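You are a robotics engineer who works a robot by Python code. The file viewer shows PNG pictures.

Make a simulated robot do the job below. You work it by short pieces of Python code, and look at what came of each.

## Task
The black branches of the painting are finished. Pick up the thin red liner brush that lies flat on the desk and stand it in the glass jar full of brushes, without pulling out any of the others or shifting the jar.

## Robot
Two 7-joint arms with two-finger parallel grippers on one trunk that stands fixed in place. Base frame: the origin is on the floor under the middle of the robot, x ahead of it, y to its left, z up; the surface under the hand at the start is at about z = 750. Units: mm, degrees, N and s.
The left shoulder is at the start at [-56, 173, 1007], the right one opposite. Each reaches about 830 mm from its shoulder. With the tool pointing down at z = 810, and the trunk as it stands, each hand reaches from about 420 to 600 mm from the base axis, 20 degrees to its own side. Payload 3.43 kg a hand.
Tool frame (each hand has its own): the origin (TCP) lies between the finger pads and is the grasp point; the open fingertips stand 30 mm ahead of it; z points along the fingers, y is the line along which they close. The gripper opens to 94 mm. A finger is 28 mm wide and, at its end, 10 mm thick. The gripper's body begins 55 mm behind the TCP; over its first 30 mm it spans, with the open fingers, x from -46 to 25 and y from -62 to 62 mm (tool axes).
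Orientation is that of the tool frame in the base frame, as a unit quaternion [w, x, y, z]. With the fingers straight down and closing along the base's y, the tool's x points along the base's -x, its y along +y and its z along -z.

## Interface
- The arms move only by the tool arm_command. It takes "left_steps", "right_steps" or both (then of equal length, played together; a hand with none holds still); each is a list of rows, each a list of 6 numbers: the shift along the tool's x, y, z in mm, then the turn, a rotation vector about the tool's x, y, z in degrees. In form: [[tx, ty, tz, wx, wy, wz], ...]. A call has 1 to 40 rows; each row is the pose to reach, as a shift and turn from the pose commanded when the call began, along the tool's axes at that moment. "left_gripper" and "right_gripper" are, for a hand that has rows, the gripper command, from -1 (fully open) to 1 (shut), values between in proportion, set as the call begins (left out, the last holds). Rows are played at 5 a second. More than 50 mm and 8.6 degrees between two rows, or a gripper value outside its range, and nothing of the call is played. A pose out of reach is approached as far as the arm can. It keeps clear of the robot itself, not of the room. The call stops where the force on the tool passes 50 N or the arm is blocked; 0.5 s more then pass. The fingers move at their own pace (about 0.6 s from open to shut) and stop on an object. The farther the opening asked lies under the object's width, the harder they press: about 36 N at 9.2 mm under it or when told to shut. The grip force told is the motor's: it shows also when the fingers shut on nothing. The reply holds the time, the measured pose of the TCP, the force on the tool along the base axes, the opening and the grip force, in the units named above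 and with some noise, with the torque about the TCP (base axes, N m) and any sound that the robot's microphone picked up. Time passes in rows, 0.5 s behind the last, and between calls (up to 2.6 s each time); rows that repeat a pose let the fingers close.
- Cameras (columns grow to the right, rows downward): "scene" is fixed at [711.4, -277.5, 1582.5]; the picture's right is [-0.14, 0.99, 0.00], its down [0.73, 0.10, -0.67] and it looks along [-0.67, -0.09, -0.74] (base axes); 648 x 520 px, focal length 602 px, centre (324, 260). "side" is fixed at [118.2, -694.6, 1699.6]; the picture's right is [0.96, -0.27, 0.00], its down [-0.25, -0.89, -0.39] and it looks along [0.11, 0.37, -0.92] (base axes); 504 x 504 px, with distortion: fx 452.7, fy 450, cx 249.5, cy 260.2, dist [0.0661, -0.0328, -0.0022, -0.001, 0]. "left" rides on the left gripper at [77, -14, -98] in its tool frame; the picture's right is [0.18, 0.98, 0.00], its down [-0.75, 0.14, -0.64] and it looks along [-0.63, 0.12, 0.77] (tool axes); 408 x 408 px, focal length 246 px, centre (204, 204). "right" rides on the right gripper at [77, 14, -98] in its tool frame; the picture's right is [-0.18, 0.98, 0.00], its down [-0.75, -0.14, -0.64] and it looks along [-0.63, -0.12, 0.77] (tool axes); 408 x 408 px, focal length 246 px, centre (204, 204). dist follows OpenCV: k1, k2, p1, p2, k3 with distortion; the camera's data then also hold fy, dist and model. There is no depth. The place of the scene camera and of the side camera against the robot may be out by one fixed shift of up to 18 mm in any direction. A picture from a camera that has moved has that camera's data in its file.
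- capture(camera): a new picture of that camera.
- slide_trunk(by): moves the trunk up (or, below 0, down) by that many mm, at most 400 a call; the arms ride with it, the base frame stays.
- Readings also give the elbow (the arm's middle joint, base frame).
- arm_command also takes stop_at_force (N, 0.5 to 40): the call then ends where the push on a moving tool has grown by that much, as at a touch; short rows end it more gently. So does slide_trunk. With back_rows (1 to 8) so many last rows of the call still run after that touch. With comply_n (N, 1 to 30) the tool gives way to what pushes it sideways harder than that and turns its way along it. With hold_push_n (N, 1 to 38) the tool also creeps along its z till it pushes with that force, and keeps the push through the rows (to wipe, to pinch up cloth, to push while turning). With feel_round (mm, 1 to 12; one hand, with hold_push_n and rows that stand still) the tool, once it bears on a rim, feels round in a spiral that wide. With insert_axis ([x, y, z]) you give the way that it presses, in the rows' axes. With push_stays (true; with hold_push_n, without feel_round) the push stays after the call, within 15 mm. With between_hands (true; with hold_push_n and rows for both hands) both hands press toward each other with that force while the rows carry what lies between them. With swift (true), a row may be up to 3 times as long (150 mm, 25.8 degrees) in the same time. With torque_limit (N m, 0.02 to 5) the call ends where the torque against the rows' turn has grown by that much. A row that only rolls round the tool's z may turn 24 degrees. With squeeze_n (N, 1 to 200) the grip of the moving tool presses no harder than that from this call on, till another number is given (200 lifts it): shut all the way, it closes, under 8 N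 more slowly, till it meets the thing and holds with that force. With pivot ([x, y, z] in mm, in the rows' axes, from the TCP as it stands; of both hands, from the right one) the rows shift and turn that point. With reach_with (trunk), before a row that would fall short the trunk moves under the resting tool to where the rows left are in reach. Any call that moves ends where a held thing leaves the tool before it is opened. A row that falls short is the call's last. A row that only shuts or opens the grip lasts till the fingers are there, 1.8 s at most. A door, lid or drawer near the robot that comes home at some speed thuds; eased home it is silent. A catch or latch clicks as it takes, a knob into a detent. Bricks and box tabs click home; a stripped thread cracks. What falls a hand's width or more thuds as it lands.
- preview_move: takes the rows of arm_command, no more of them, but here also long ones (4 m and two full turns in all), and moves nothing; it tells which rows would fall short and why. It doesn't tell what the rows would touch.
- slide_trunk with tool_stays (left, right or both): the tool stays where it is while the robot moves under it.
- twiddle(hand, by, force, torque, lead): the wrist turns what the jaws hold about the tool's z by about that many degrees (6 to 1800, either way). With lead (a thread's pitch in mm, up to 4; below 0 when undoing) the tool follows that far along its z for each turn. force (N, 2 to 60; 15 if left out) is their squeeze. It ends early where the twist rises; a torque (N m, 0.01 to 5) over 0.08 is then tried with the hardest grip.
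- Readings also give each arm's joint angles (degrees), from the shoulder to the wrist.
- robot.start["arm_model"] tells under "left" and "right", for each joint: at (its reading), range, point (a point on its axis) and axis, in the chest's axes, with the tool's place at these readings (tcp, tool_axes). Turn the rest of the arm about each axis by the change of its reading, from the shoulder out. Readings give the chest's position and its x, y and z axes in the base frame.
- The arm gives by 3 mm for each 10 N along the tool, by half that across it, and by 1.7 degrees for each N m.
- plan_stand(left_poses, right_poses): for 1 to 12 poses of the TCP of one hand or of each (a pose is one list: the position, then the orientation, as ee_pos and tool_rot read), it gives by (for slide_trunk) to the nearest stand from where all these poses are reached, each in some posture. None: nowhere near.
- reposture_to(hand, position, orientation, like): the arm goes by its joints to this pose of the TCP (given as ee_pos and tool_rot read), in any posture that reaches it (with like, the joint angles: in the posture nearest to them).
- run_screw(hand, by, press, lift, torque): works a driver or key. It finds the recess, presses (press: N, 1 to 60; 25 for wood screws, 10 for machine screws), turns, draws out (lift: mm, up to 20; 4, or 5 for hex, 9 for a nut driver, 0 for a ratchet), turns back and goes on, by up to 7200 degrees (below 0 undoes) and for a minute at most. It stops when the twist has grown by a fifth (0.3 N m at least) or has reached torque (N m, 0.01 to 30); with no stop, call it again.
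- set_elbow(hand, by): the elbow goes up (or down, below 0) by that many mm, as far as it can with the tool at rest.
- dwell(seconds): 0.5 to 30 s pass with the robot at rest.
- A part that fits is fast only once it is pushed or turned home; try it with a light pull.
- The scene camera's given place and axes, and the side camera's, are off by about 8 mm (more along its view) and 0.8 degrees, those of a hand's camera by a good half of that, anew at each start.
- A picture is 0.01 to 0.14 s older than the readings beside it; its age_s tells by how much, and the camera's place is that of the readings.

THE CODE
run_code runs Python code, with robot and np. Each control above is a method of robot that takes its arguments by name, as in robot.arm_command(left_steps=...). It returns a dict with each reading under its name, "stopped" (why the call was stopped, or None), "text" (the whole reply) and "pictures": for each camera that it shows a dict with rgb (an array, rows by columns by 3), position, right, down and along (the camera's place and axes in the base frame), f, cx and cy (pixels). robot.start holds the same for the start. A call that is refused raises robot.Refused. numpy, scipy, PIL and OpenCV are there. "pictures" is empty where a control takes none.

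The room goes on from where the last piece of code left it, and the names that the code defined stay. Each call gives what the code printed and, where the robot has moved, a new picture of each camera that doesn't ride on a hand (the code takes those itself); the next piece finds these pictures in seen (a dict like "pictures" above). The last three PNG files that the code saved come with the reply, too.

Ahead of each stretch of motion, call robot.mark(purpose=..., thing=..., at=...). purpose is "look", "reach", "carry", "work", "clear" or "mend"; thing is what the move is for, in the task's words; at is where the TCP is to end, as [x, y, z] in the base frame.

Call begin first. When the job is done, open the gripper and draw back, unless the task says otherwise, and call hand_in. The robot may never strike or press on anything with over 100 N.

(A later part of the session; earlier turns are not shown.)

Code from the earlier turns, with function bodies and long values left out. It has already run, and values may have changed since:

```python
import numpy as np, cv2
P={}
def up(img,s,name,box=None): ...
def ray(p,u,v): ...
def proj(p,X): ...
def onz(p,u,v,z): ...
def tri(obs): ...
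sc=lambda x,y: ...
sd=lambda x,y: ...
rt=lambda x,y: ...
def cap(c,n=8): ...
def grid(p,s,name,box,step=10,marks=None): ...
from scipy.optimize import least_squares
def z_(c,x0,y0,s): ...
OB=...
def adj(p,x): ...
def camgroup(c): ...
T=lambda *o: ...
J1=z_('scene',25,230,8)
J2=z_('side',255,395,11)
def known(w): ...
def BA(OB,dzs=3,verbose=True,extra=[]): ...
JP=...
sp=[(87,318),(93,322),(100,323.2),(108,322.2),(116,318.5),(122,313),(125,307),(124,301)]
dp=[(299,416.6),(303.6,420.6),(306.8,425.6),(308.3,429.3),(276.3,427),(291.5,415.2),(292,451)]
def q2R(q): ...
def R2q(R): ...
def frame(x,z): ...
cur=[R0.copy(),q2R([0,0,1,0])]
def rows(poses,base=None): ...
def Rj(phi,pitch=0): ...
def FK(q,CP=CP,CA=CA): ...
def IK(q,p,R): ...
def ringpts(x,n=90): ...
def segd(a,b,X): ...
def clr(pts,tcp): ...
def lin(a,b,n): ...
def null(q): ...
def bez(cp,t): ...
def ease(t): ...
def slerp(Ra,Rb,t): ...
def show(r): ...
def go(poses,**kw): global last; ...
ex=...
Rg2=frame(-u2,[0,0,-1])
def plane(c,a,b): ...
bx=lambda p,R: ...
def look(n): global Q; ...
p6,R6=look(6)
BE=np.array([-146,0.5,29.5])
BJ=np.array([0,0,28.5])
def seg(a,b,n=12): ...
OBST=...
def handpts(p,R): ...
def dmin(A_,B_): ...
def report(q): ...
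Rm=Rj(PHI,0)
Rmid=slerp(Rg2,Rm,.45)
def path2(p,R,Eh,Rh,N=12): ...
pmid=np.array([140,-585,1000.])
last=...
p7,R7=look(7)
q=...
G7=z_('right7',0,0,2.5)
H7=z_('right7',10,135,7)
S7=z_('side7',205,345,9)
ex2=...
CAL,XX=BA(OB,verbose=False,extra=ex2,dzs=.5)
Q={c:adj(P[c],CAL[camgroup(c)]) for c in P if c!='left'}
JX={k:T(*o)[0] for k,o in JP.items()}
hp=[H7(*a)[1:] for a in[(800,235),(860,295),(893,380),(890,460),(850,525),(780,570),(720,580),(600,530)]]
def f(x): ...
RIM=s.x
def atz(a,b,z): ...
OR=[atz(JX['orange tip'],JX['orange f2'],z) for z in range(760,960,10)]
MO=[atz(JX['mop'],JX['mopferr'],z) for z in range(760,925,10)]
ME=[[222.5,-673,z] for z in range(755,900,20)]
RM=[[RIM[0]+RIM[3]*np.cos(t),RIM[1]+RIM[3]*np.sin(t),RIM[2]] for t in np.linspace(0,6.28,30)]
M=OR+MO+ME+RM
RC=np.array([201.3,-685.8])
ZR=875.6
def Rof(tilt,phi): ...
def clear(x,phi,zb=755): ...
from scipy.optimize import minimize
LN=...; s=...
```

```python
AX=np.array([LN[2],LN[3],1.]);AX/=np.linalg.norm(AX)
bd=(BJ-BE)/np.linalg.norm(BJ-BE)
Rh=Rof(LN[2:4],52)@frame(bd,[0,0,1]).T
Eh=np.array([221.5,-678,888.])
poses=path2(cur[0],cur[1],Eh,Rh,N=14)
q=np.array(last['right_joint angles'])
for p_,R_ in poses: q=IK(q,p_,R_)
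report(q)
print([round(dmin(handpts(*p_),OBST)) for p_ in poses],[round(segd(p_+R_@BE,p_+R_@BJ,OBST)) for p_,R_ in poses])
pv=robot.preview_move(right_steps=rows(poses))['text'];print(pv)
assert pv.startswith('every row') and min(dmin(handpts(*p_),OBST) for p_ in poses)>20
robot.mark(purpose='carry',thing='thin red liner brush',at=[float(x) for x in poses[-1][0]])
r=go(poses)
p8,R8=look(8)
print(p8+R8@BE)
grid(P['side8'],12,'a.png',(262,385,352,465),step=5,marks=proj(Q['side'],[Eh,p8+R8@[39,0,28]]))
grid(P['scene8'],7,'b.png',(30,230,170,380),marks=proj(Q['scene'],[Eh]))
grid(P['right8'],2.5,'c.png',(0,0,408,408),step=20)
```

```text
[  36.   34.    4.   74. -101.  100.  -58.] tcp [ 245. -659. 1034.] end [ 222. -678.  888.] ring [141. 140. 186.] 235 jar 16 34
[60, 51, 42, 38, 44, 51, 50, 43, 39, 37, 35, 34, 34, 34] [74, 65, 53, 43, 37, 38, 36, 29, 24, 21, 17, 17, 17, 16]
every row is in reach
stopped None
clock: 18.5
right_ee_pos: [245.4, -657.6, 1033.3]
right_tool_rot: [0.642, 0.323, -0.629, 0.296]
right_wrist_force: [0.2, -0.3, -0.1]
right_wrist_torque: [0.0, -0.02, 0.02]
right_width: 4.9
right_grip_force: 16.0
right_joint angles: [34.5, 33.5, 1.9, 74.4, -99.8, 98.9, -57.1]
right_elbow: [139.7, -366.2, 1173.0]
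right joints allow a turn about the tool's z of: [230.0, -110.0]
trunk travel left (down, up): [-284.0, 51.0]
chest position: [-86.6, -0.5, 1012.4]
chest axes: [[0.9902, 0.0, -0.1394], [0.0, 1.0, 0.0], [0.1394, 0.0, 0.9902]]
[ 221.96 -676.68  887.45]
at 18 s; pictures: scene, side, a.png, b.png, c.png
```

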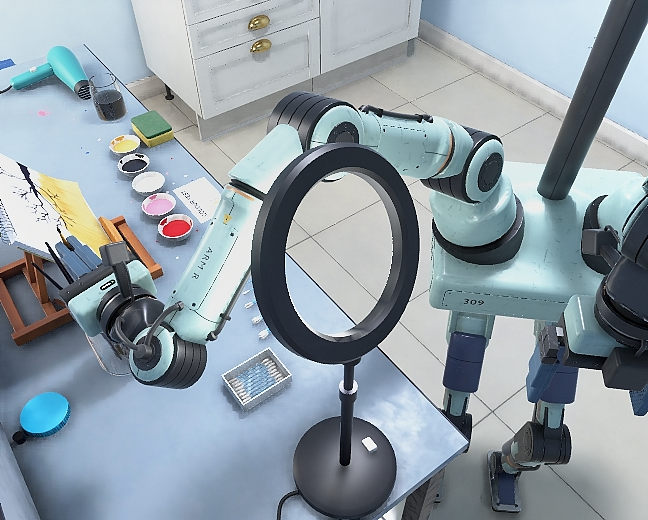

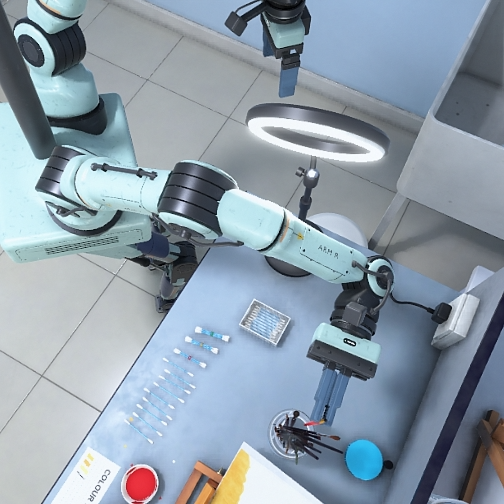

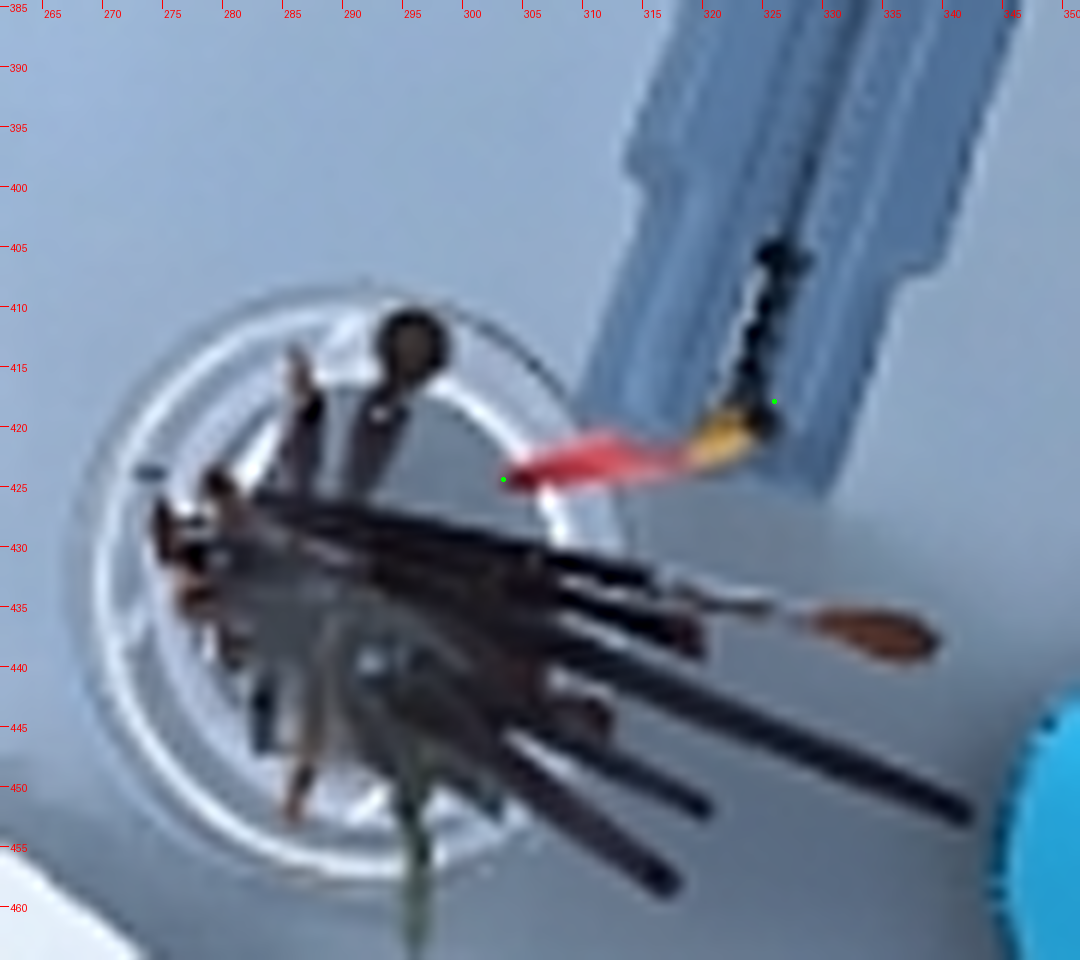

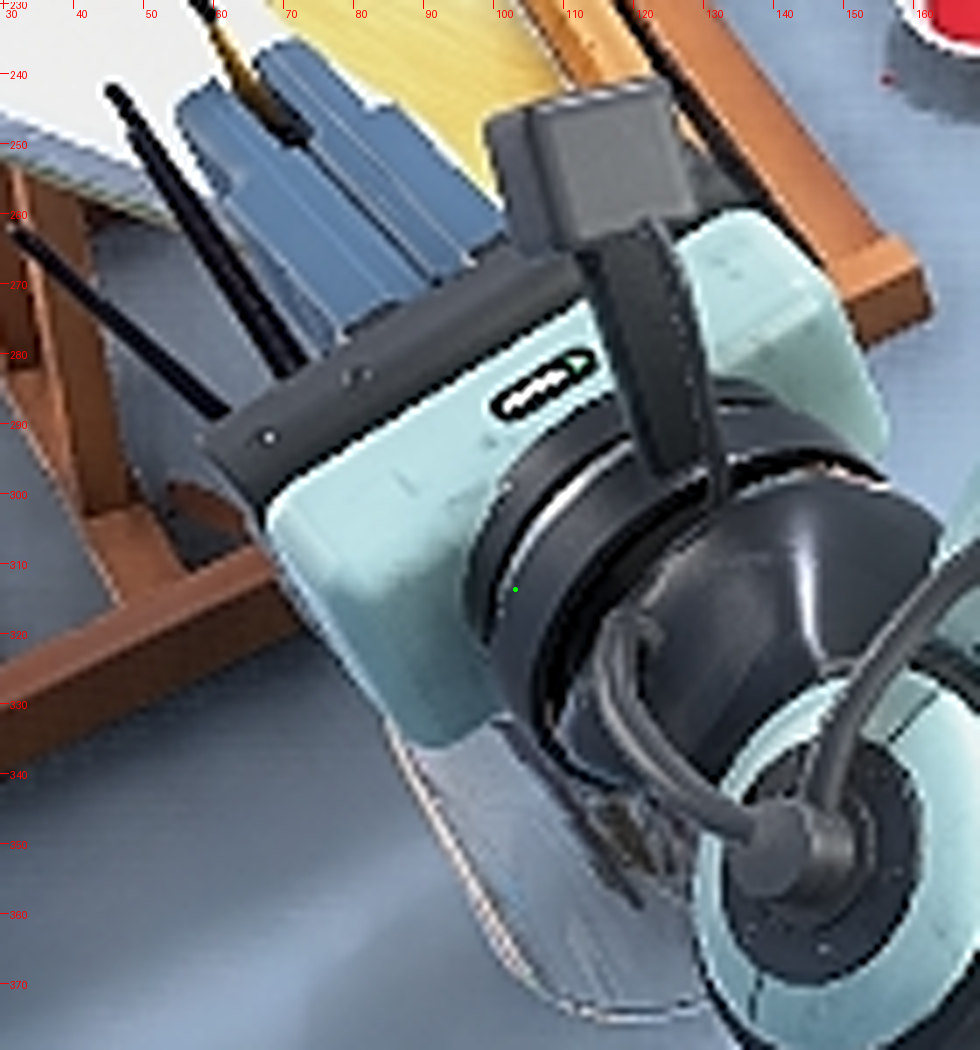

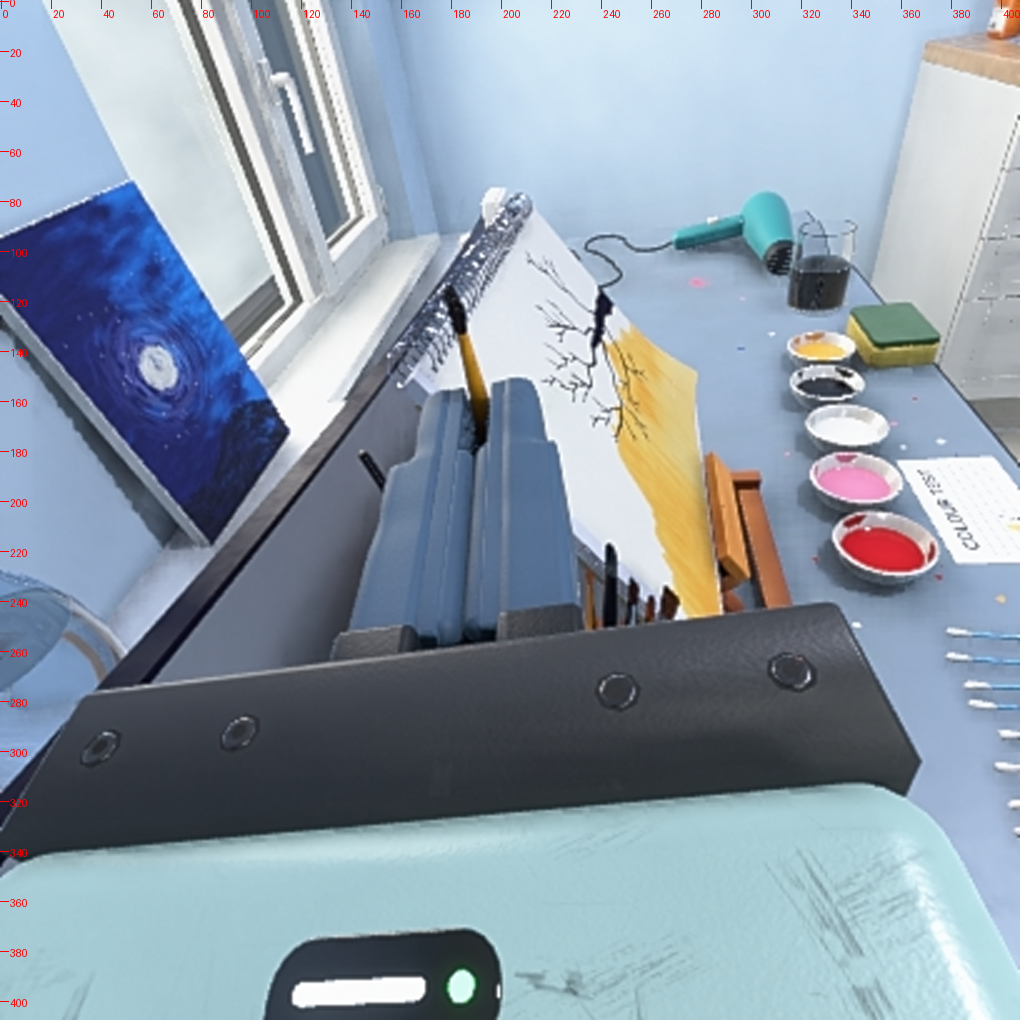

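```python
print(onz(Q['side'],304.2,424.5,887.5), T(('side8',324.8,419.4),('scene8',56.5,226.5)), cur[0]+cur[1]@[39,0,28])
b=cur[0]+[-1.2,-0.8,0]
poses=[(b-AX*s,Rh) for s in (3,8,13,18,23,28,33,38,43,48,53,58,63,68,73,78,83,88,92,95)]
robot.mark(purpose='carry',thing='thin red liner brush',at=[float(x) for x in poses[-1][0]])
r=go(poses,stop_at_force=2)
p9,R9=look(9)
print(p9+R9@BE,p9+R9@BJ)
Lz=lambda z:np.array([LN[0]+LN[2]*(z-ZR),LN[1]+LN[3]*(z-ZR),z])
zg=(p9+R9@BJ)[2]
M=[Lz(zg+a) for a in(-146,-100,-50,13,39)]
grid(P['side9'],14,'a.png',(262,392,340,462),step=5,marks=proj(Q['side'],M))
grid(P['scene9'],7,'b.png',(30,230,170,380),marks=proj(Q['scene'],M))
grid(P['right9'],5,'c.png',(100,80,300,280),step=20,marks=proj(Q['right9'],M+list(JX.values())[:9]))
```

```text
[ 222.73 -678.31  887.5 ] (array([ 227.5, -682.4, 1073. ]), [0.7, 0.7]) [ 229.57 -682.4  1072.78]
stopped None
clock: 22.9
right_ee_pos: [242.6, -656.0, 938.2]
right_tool_rot: [0.643, 0.323, -0.629, 0.296]
right_wrist_force: [0.4, 0.5, -0.6]
right_wrist_torque: [0.03, 0.03, -0.01]
right_width: 4.9
right_grip_force: 15.8
right_joint angles: [36.8, 43.5, 2.6, 74.6, -99.7, 99.1, -46.7]
right_elbow: [161.8, -381.0, 1126.3]
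right joints allow a turn about the tool's z of: [220.0, -120.0]
trunk travel left (down, up): [-284.0, 51.0]
chest position: [-86.4, -0.5, 1012.7]
chest axes: [[0.9903, 0.0, -0.1392], [0.0, 1.0, 0.0], [0.1392, 0.0, 0.9903]]
[ 218.97 -675.16  792.39] [ 225.01 -678.43  938.23]
at 23 s; pictures: scene, side, a.png, b.png, c.png
```

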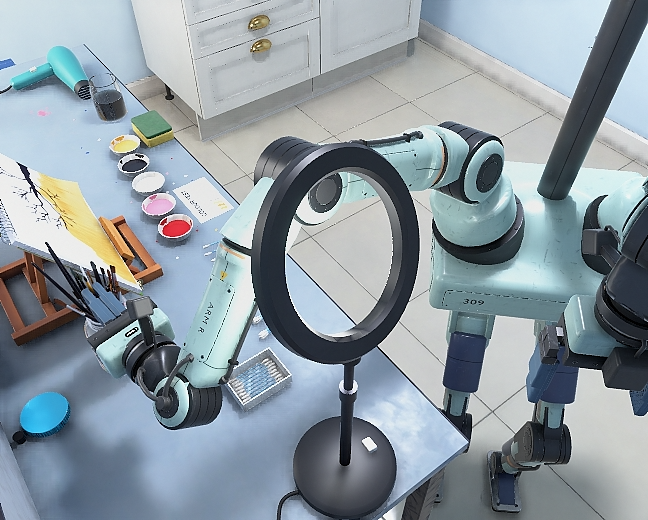

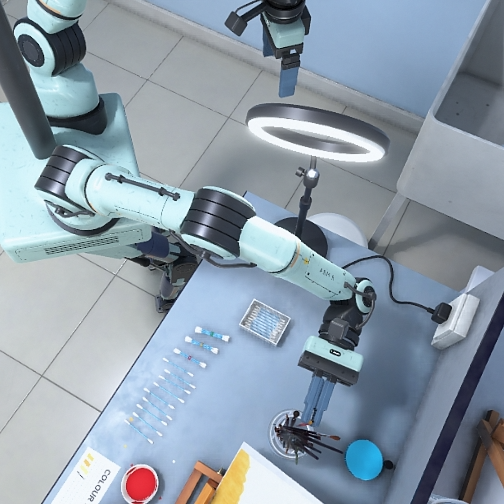

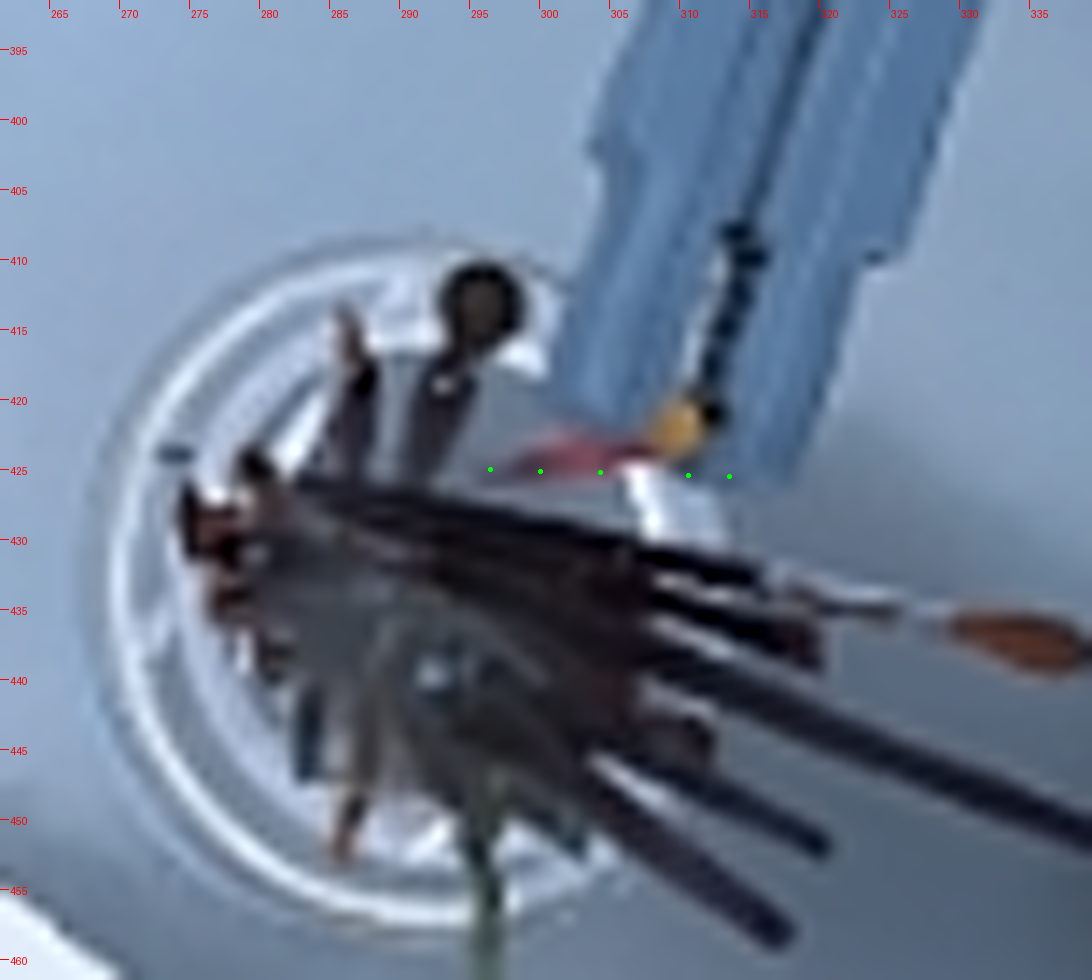

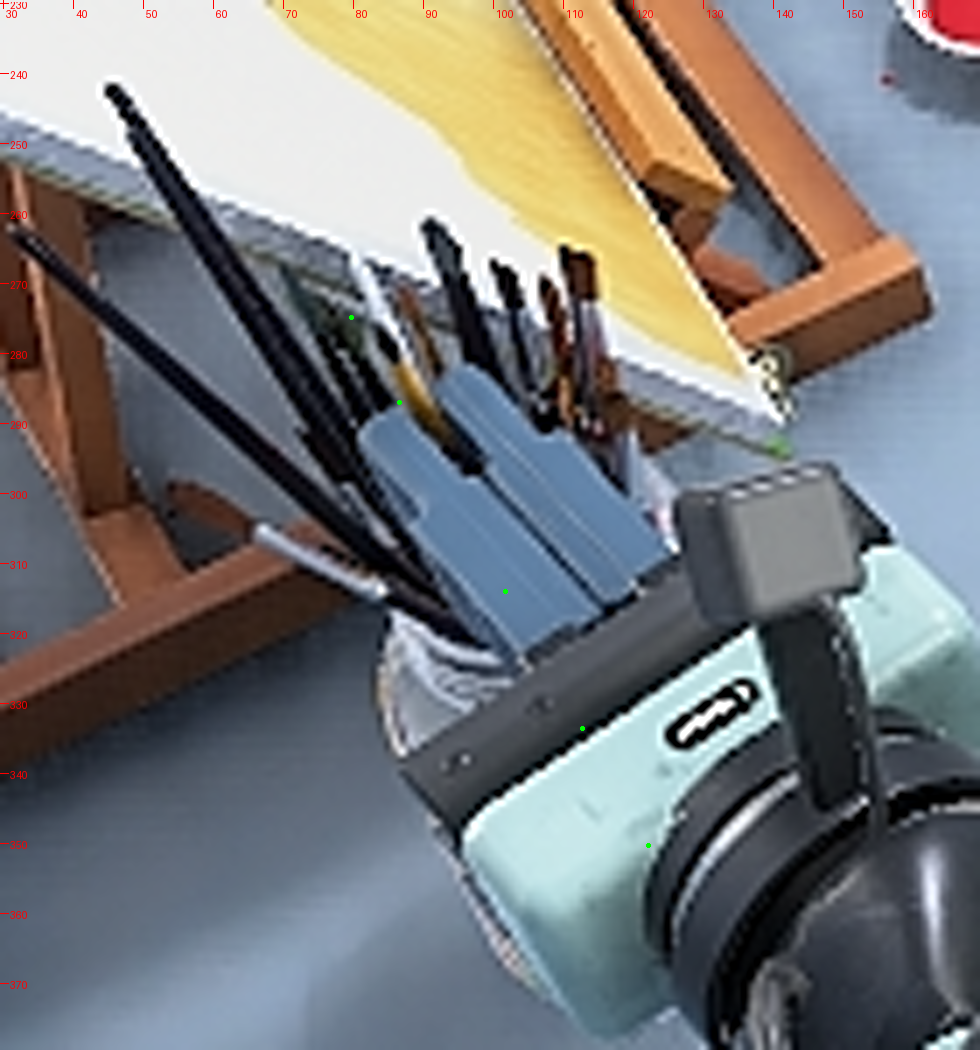

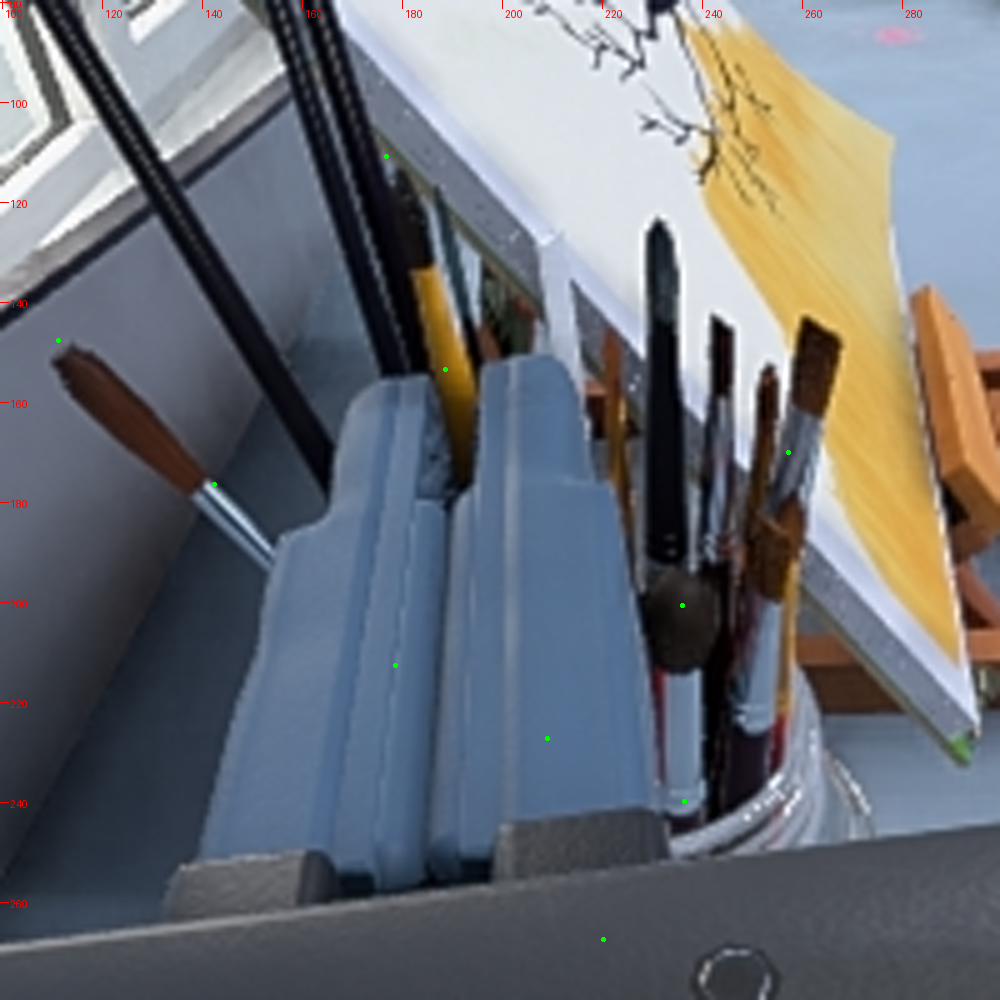

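```python
def framex(x,z):
    x=np.array(x,float);x/=np.linalg.norm(x);z=np.array(z,float);z-=x*(x@z);z/=np.linalg.norm(z);return np.stack([x,np.cross(z,x),z],1)
def Rof(tilt,phi): return framex([tilt[0],tilt[1],1.],[-np.cos(np.radians(phi)),-np.sin(np.radians(phi)),0])
print('clear',clear(LN,52))
tipm=T(('side9',312.2,420.9),('scene9',83.2,276.5))[0];print('tip seen',tipm,'cmd',cur[0]+cur[1]@[39,0,28])
endm=onz(Q['side'],296.8,425.2,792.5);print('end seen',endm,'cmd',cur[0]+cur[1]@BE)
# tip in the tool frame by the hand camera
o,d=ray(Q['right9'],179.3,113);o=R9.T@(o-p9);d=R9.T@d;print('tip tool',o+d*(28-o[2])/d[2])
o,d=ray(Q['right9'],189.7,154);o=R9.T@(o-p9);d=R9.T@d;print('finger middle tool',o+d*(30-o[2])/d[2])
for uv in[(235.6,203),(227.5,203)]: print('mop tool',R9.T@(onz(Q['right9'],*uv,919)-p9))
print('orange tool',R9.T@(onz(Q['right9'],140,177,938.5)-p9))
print('at rim now',atz(endm,tipm,ZR),np.linalg.norm(atz(endm,tipm,ZR)[:2]-RC))
print('finger edges',[R9.T@(onz(Q['side'],*uv,z)-p9) for uv,z in(((301,416),925),((319.3,421),951))],'mop',R9.T@(JX['mop']-p9))
```

```text
clear [2.14 8.29 2.05 1.26 2.31]
tip seen [ 225.2 -678.6  976.4] cmd [ 226.53 -677.89  977.94]
end seen [ 221.1  -674.59  792.5 ] cmd [ 218.46 -673.48  793.17]
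tip tool [39.72  0.35 28.  ]
finger middle tool [14.25 -0.43 30.  ]
mop tool [-20.17  21.73  19.24]
mop tool [-19.95  16.61  20.26]
orange tool [  1.88 -37.66  35.09]
at rim now [ 222.95 -676.4   875.6 ] 23.60626239093283
finger edges [array([-13.84,  13.96,  22.7 ]), array([ 13.3 , -11.95,  21.58])] mop [-19.9   22.32  21.18]
at 23 s; pictures: none, as the robot has not moved
```

```python
fl_=T(('scene',144.2,344.2),('side',273,423.7),('right',133.6,186));print('floor',fl_)
print(clear(np.array([222.6,-678.5,.022,-.022]),52))
zf=float(np.clip(fl_[0][2]-1,753,758))
tot=792.5-zf
S_=[3,8,13,18,23,27,tot-7,tot-4.5,tot-3,tot-2,tot-1.2,tot-.6,tot]
poses=[(cur[0]+np.array([-1.1,-1.4,0])*min(1,s/13)+[0,0,-s],Rh) for s in S_]
robot.mark(purpose='carry',thing='thin red liner brush',at=[float(x) for x in poses[-1][0]])
r=go(poses,stop_at_force=2)
p10,R10=look(10)
print(p10+R10@BE,p10+R10@BJ)
grid(P['side10'],14,'a.png',(262,392,340,462),step=5)
grid(P['scene10'],7,'b.png',(30,230,170,380))
grid(P['right10'],5,'c.png',(100,60,300,260),step=20)
```

```text
floor (array([ 181.2, -659.1,  755.6]), [1.1, 0.8, 0.3])
[2.06 8.75 1.68 2.21 1.89]
stopped None
clock: 25.8
right_ee_pos: [242.2, -655.4, 901.0]
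right_tool_rot: [0.643, 0.322, -0.629, 0.296]
right_wrist_force: [-0.1, -0.3, -1.2]
right_wrist_torque: [0.0, -0.02, -0.01]
right_width: 4.9
right_grip_force: 16.1
right_joint angles: [37.2, 48.4, 1.7, 72.5, -99.3, 98.3, -43.8]
right_elbow: [169.2, -389.1, 1097.3]
right joints allow a turn about the tool's z of: [220.0, -120.0]
trunk travel left (down, up): [-284.0, 51.0]
chest position: [-86.4, -0.5, 1012.7]
chest axes: [[0.9903, 0.0, -0.1391], [0.0, 1.0, 0.0], [0.1391, 0.0, 0.9903]]
[ 218.63 -674.72  755.2 ] [ 224.59 -677.81  901.05]
at 26 s; pictures: scene, side, a.png, b.png, c.png
```

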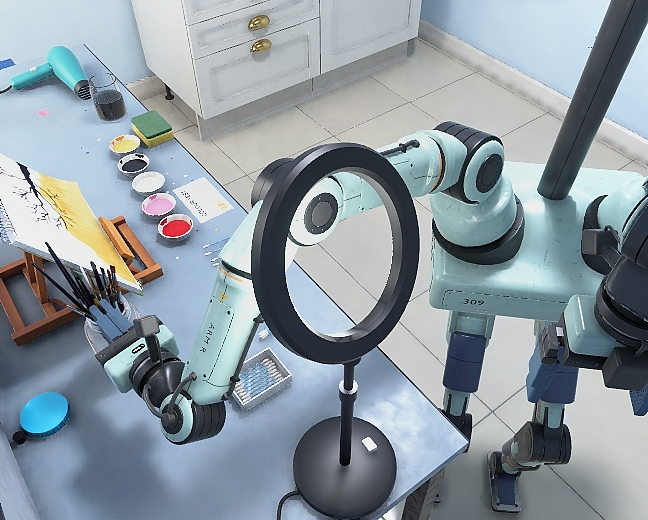

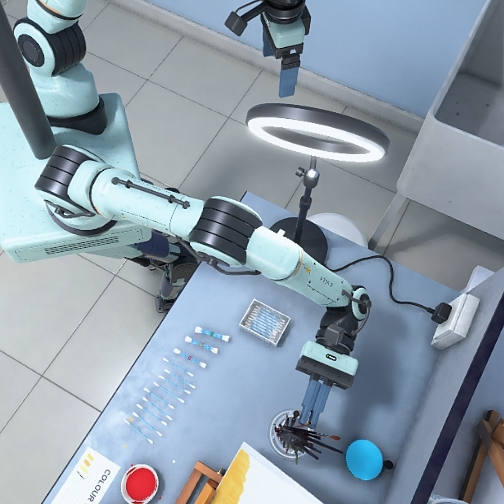

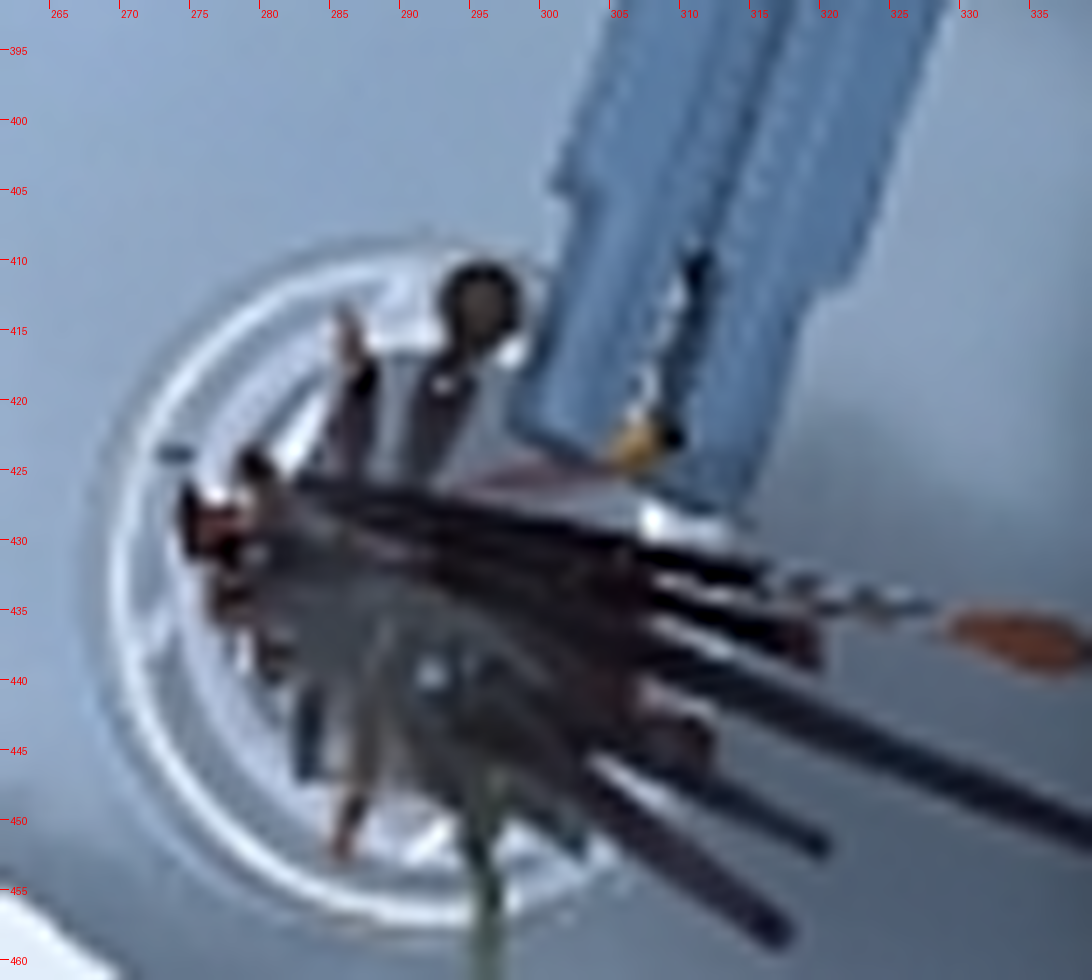

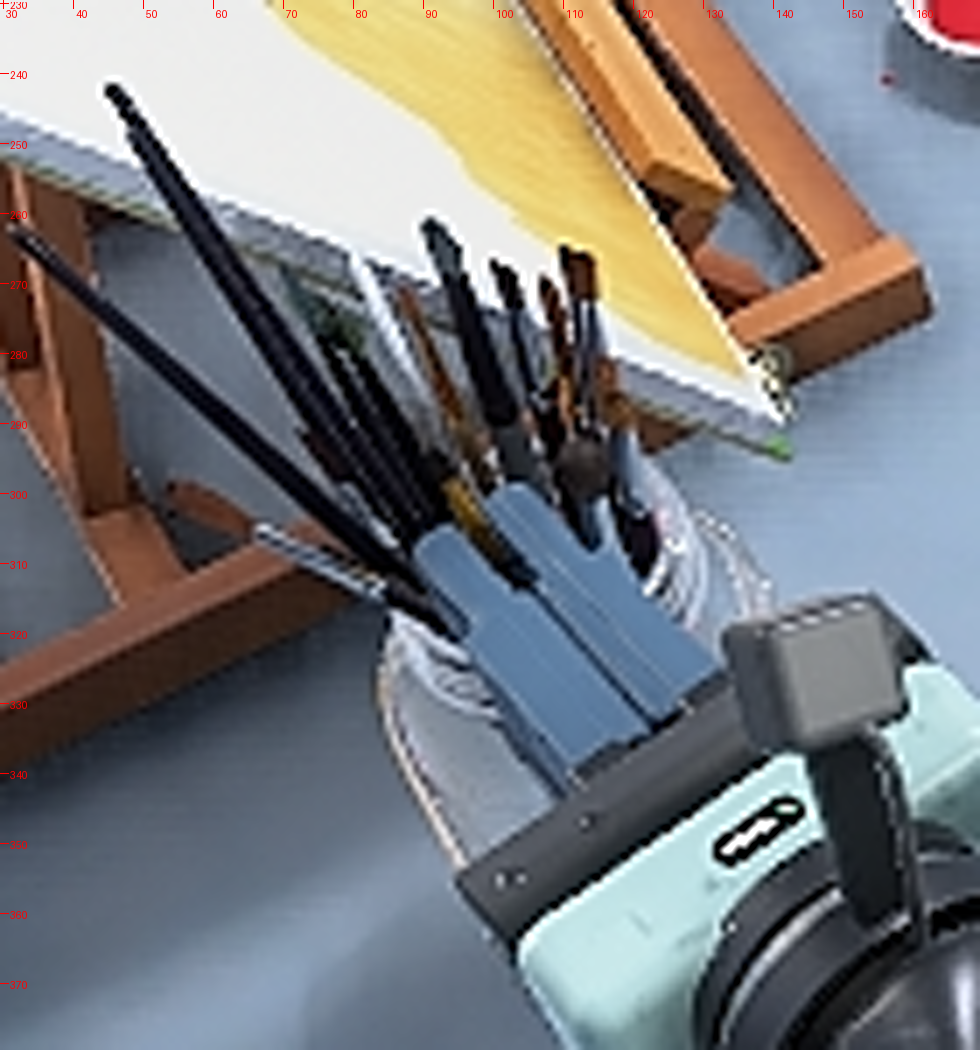

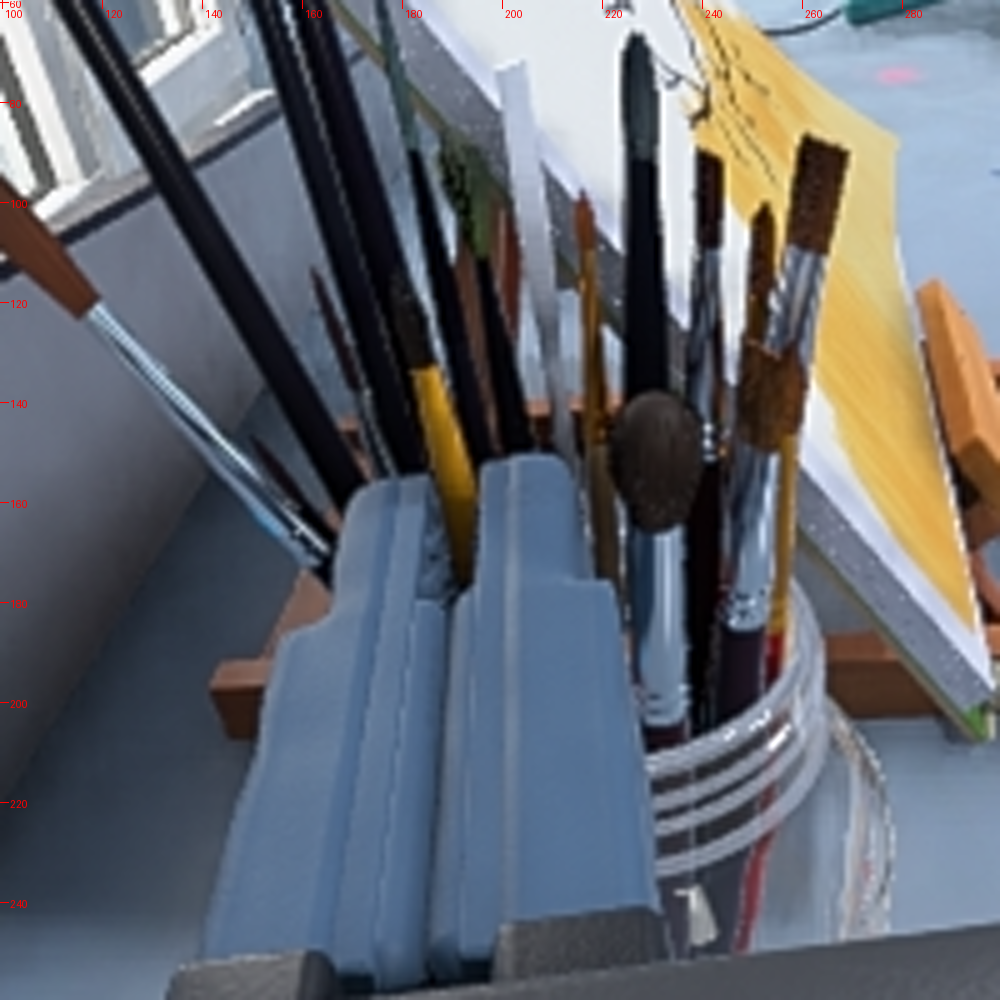

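```python
b=cur[0]+Rh@[0,-0.8,0]
poses=[(b,Rh),(b+Rh@[0,0,-0.5],Rh)]+[(b+Rh@[x,0,-s],Rh) for s,x in((2,0),(5,0),(10,0),(17,1),(25,3),(32,6),(36,8))]
q=np.array(last['right_joint angles'])
for p_,R_ in poses: q=IK(q,p_,R_)
report(q)
robot.mark(purpose='clear',thing='thin red liner brush',at=[float(x) for x in poses[-1][0]])
r=go(poses,right_gripper=1-2*12.2/94)
p11,R11=look(11)
grid(P['side11'],14,'a.png',(262,392,340,462),step=5)
grid(P['scene11'],7,'b.png',(30,230,170,380))
grid(P['right11'],5,'c.png',(100,50,300,250),step=20)
```

```text
[ 34.  49.   3.  72. -98. 102. -45.] tcp [ 264. -628.  909.] end [ 240. -647.  763.] ring [152. 134. 173.] 226 jar 10 27
stopped None
clock: 28.0
right_ee_pos: [263.2, -628.2, 910.0]
right_tool_rot: [0.642, 0.323, -0.629, 0.297]
right_wrist_force: [0.0, -0.2, 0.3]
right_wrist_torque: [-0.02, 0.0, 0.03]
right_width: 12.2
right_grip_force: 0.1
right_joint angles: [33.5, 48.4, 2.1, 72.3, -97.7, 101.8, -44.4]
right_elbow: [180.5, -375.9, 1103.1]
right joints allow a turn about the tool's z of: [220.0, -120.0]
trunk travel left (down, up): [-284.0, 51.0]
chest position: [-86.4, -0.4, 1012.7]
chest axes: [[0.9903, 0.0, -0.1391], [0.0, 1.0, -0.0001], [0.1391, 0.0001, 0.9903]]
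at 28 s; pictures: scene, side, a.png, b.png, c.png
```

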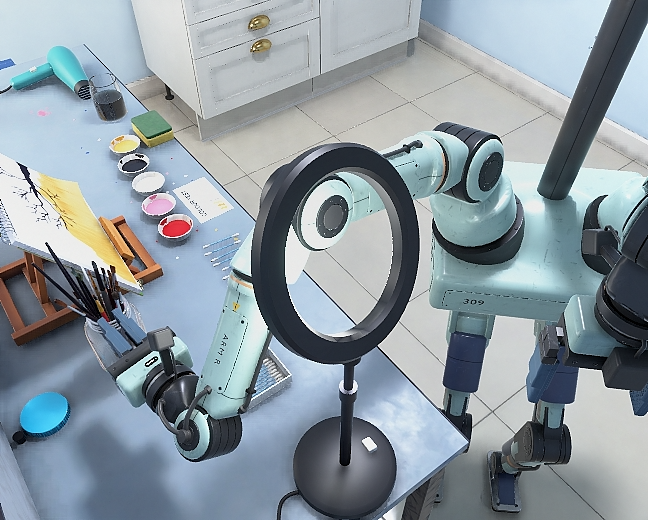

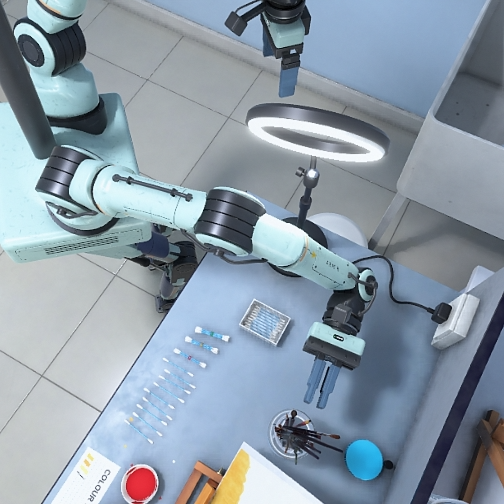

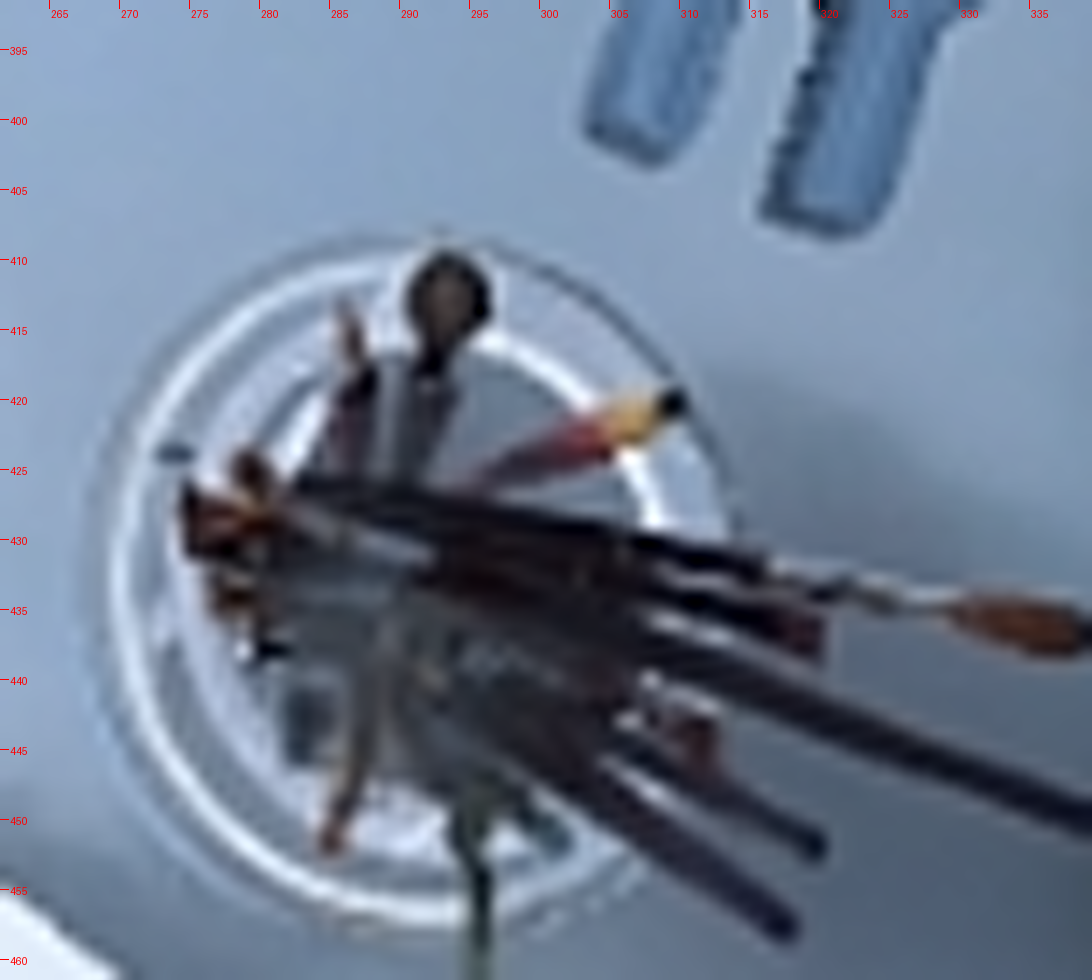

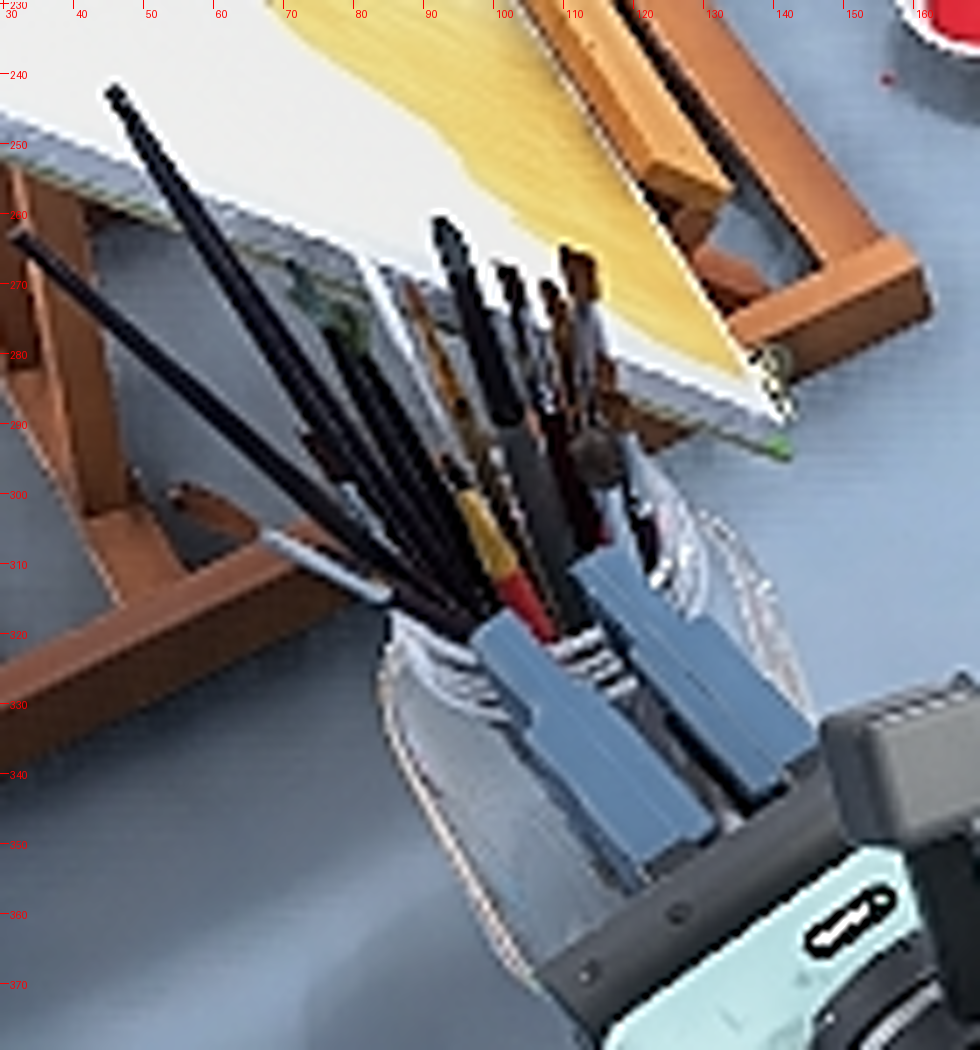

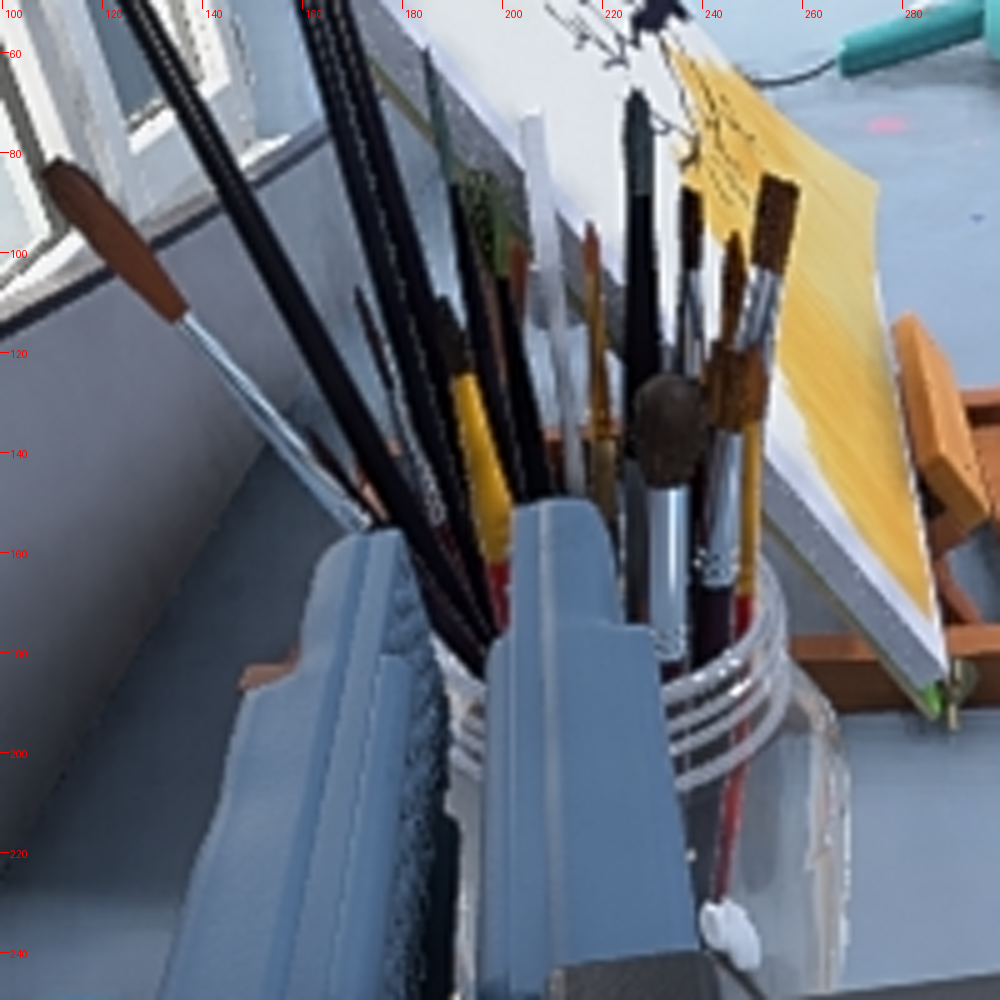

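```python
pe=np.array([175,-555,985.]);Re=slerp(Rg2,Rm,.42)
cp=[cur[0],cur[0]+[8,22,15],[240,-570,960],pe];N=11
poses=[(bez(cp,ease(t)),slerp(Rh,Re,ease(t))) for t in np.arange(1,N+1)/N]
q=np.array(last['right_joint angles']);ok=True
def openpts(p,R): return p+np.array([[a,b,c] for a in(-14,14) for b in(-60,-40,-20,0,20,40,60) for c in(30,0,-30,-55)])@R.T
for p_,R_ in poses:
    q=IK(q,p_,R_);t,_,pts=FK(q);c=clr(pts,t);j=dmin(openpts(p_,R_),OBST);print(q.round(0),c,round(j));ok&=c.min()>118 and j>18
if ok:
    robot.mark(purpose='clear',thing='glass jar full of brushes',at=[float(x) for x in pe])
    r=go(poses,right_gripper=-1)
    p12,R12=look(12)
    up(np.hstack([P['side']['rgb'][395:470,258:348],P['side12']['rgb'][395:470,258:348]]),8,'a.png')
    up(np.hstack([P['scene']['rgb'][235:385,25:165],P['scene12']['rgb'][235:385,25:165]]),5,'b.png')
    up(P['right12']['rgb'],2.5,'c.png')
```

```text
[ 33.  48.   3.  72. -97. 101. -45.] [150. 133. 172.] 26
[ 34.  46.   4.  73. -95. 100. -45.] [147. 132. 169.] 30
[ 34.  43.   6.  76. -92.  99. -45.] [143. 131. 165.] 35
[ 35.  38.   9.  79. -88.  96. -45.] [140. 131. 159.] 41
[ 37.  33.  12.  83. -83.  93. -45.] [141. 132. 152.] 47
[ 39.  27.  15.  88. -78.  89. -45.] [149. 135. 142.] 50
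[ 43.  20.  17.  92. -72.  85. -47.] [164. 132. 140.] 53
[ 46.  14.  18.  96. -66.  79. -49.] [183. 132. 150.] 52
[ 49.   9.  18.  99. -61.  75. -53.] [200. 134. 162.] 47
[ 51.   6.  18. 101. -57.  72. -56.] [212. 137. 168.] 43
[ 52.   5.  17. 102. -55.  71. -57.] [216. 139. 169.] 42
stopped None
clock: 30.7
right_ee_pos: [174.1, -555.7, 984.8]
right_tool_rot: [-0.292, -0.371, 0.87, -0.141]
right_wrist_force: [-0.1, -0.4, 0.6]
right_wrist_torque: [0.02, 0.0, 0.02]
right_width: 93.9
right_grip_force: 0.0
right_joint angles: [51.7, 4.9, 17.2, 101.7, -55.3, 70.3, -57.0]
right_elbow: [29.1, -320.6, 1280.9]
right joints allow a turn about the tool's z of: [230.0, -110.0]
trunk travel left (down, up): [-284.0, 51.0]
chest position: [-86.5, -0.6, 1012.6]
chest axes: [[0.9903, 0.0, -0.1392], [0.0, 1.0, 0.0001], [0.1392, -0.0001, 0.9903]]
at 31 s; pictures: scene, side, a.png, b.png, c.png
```

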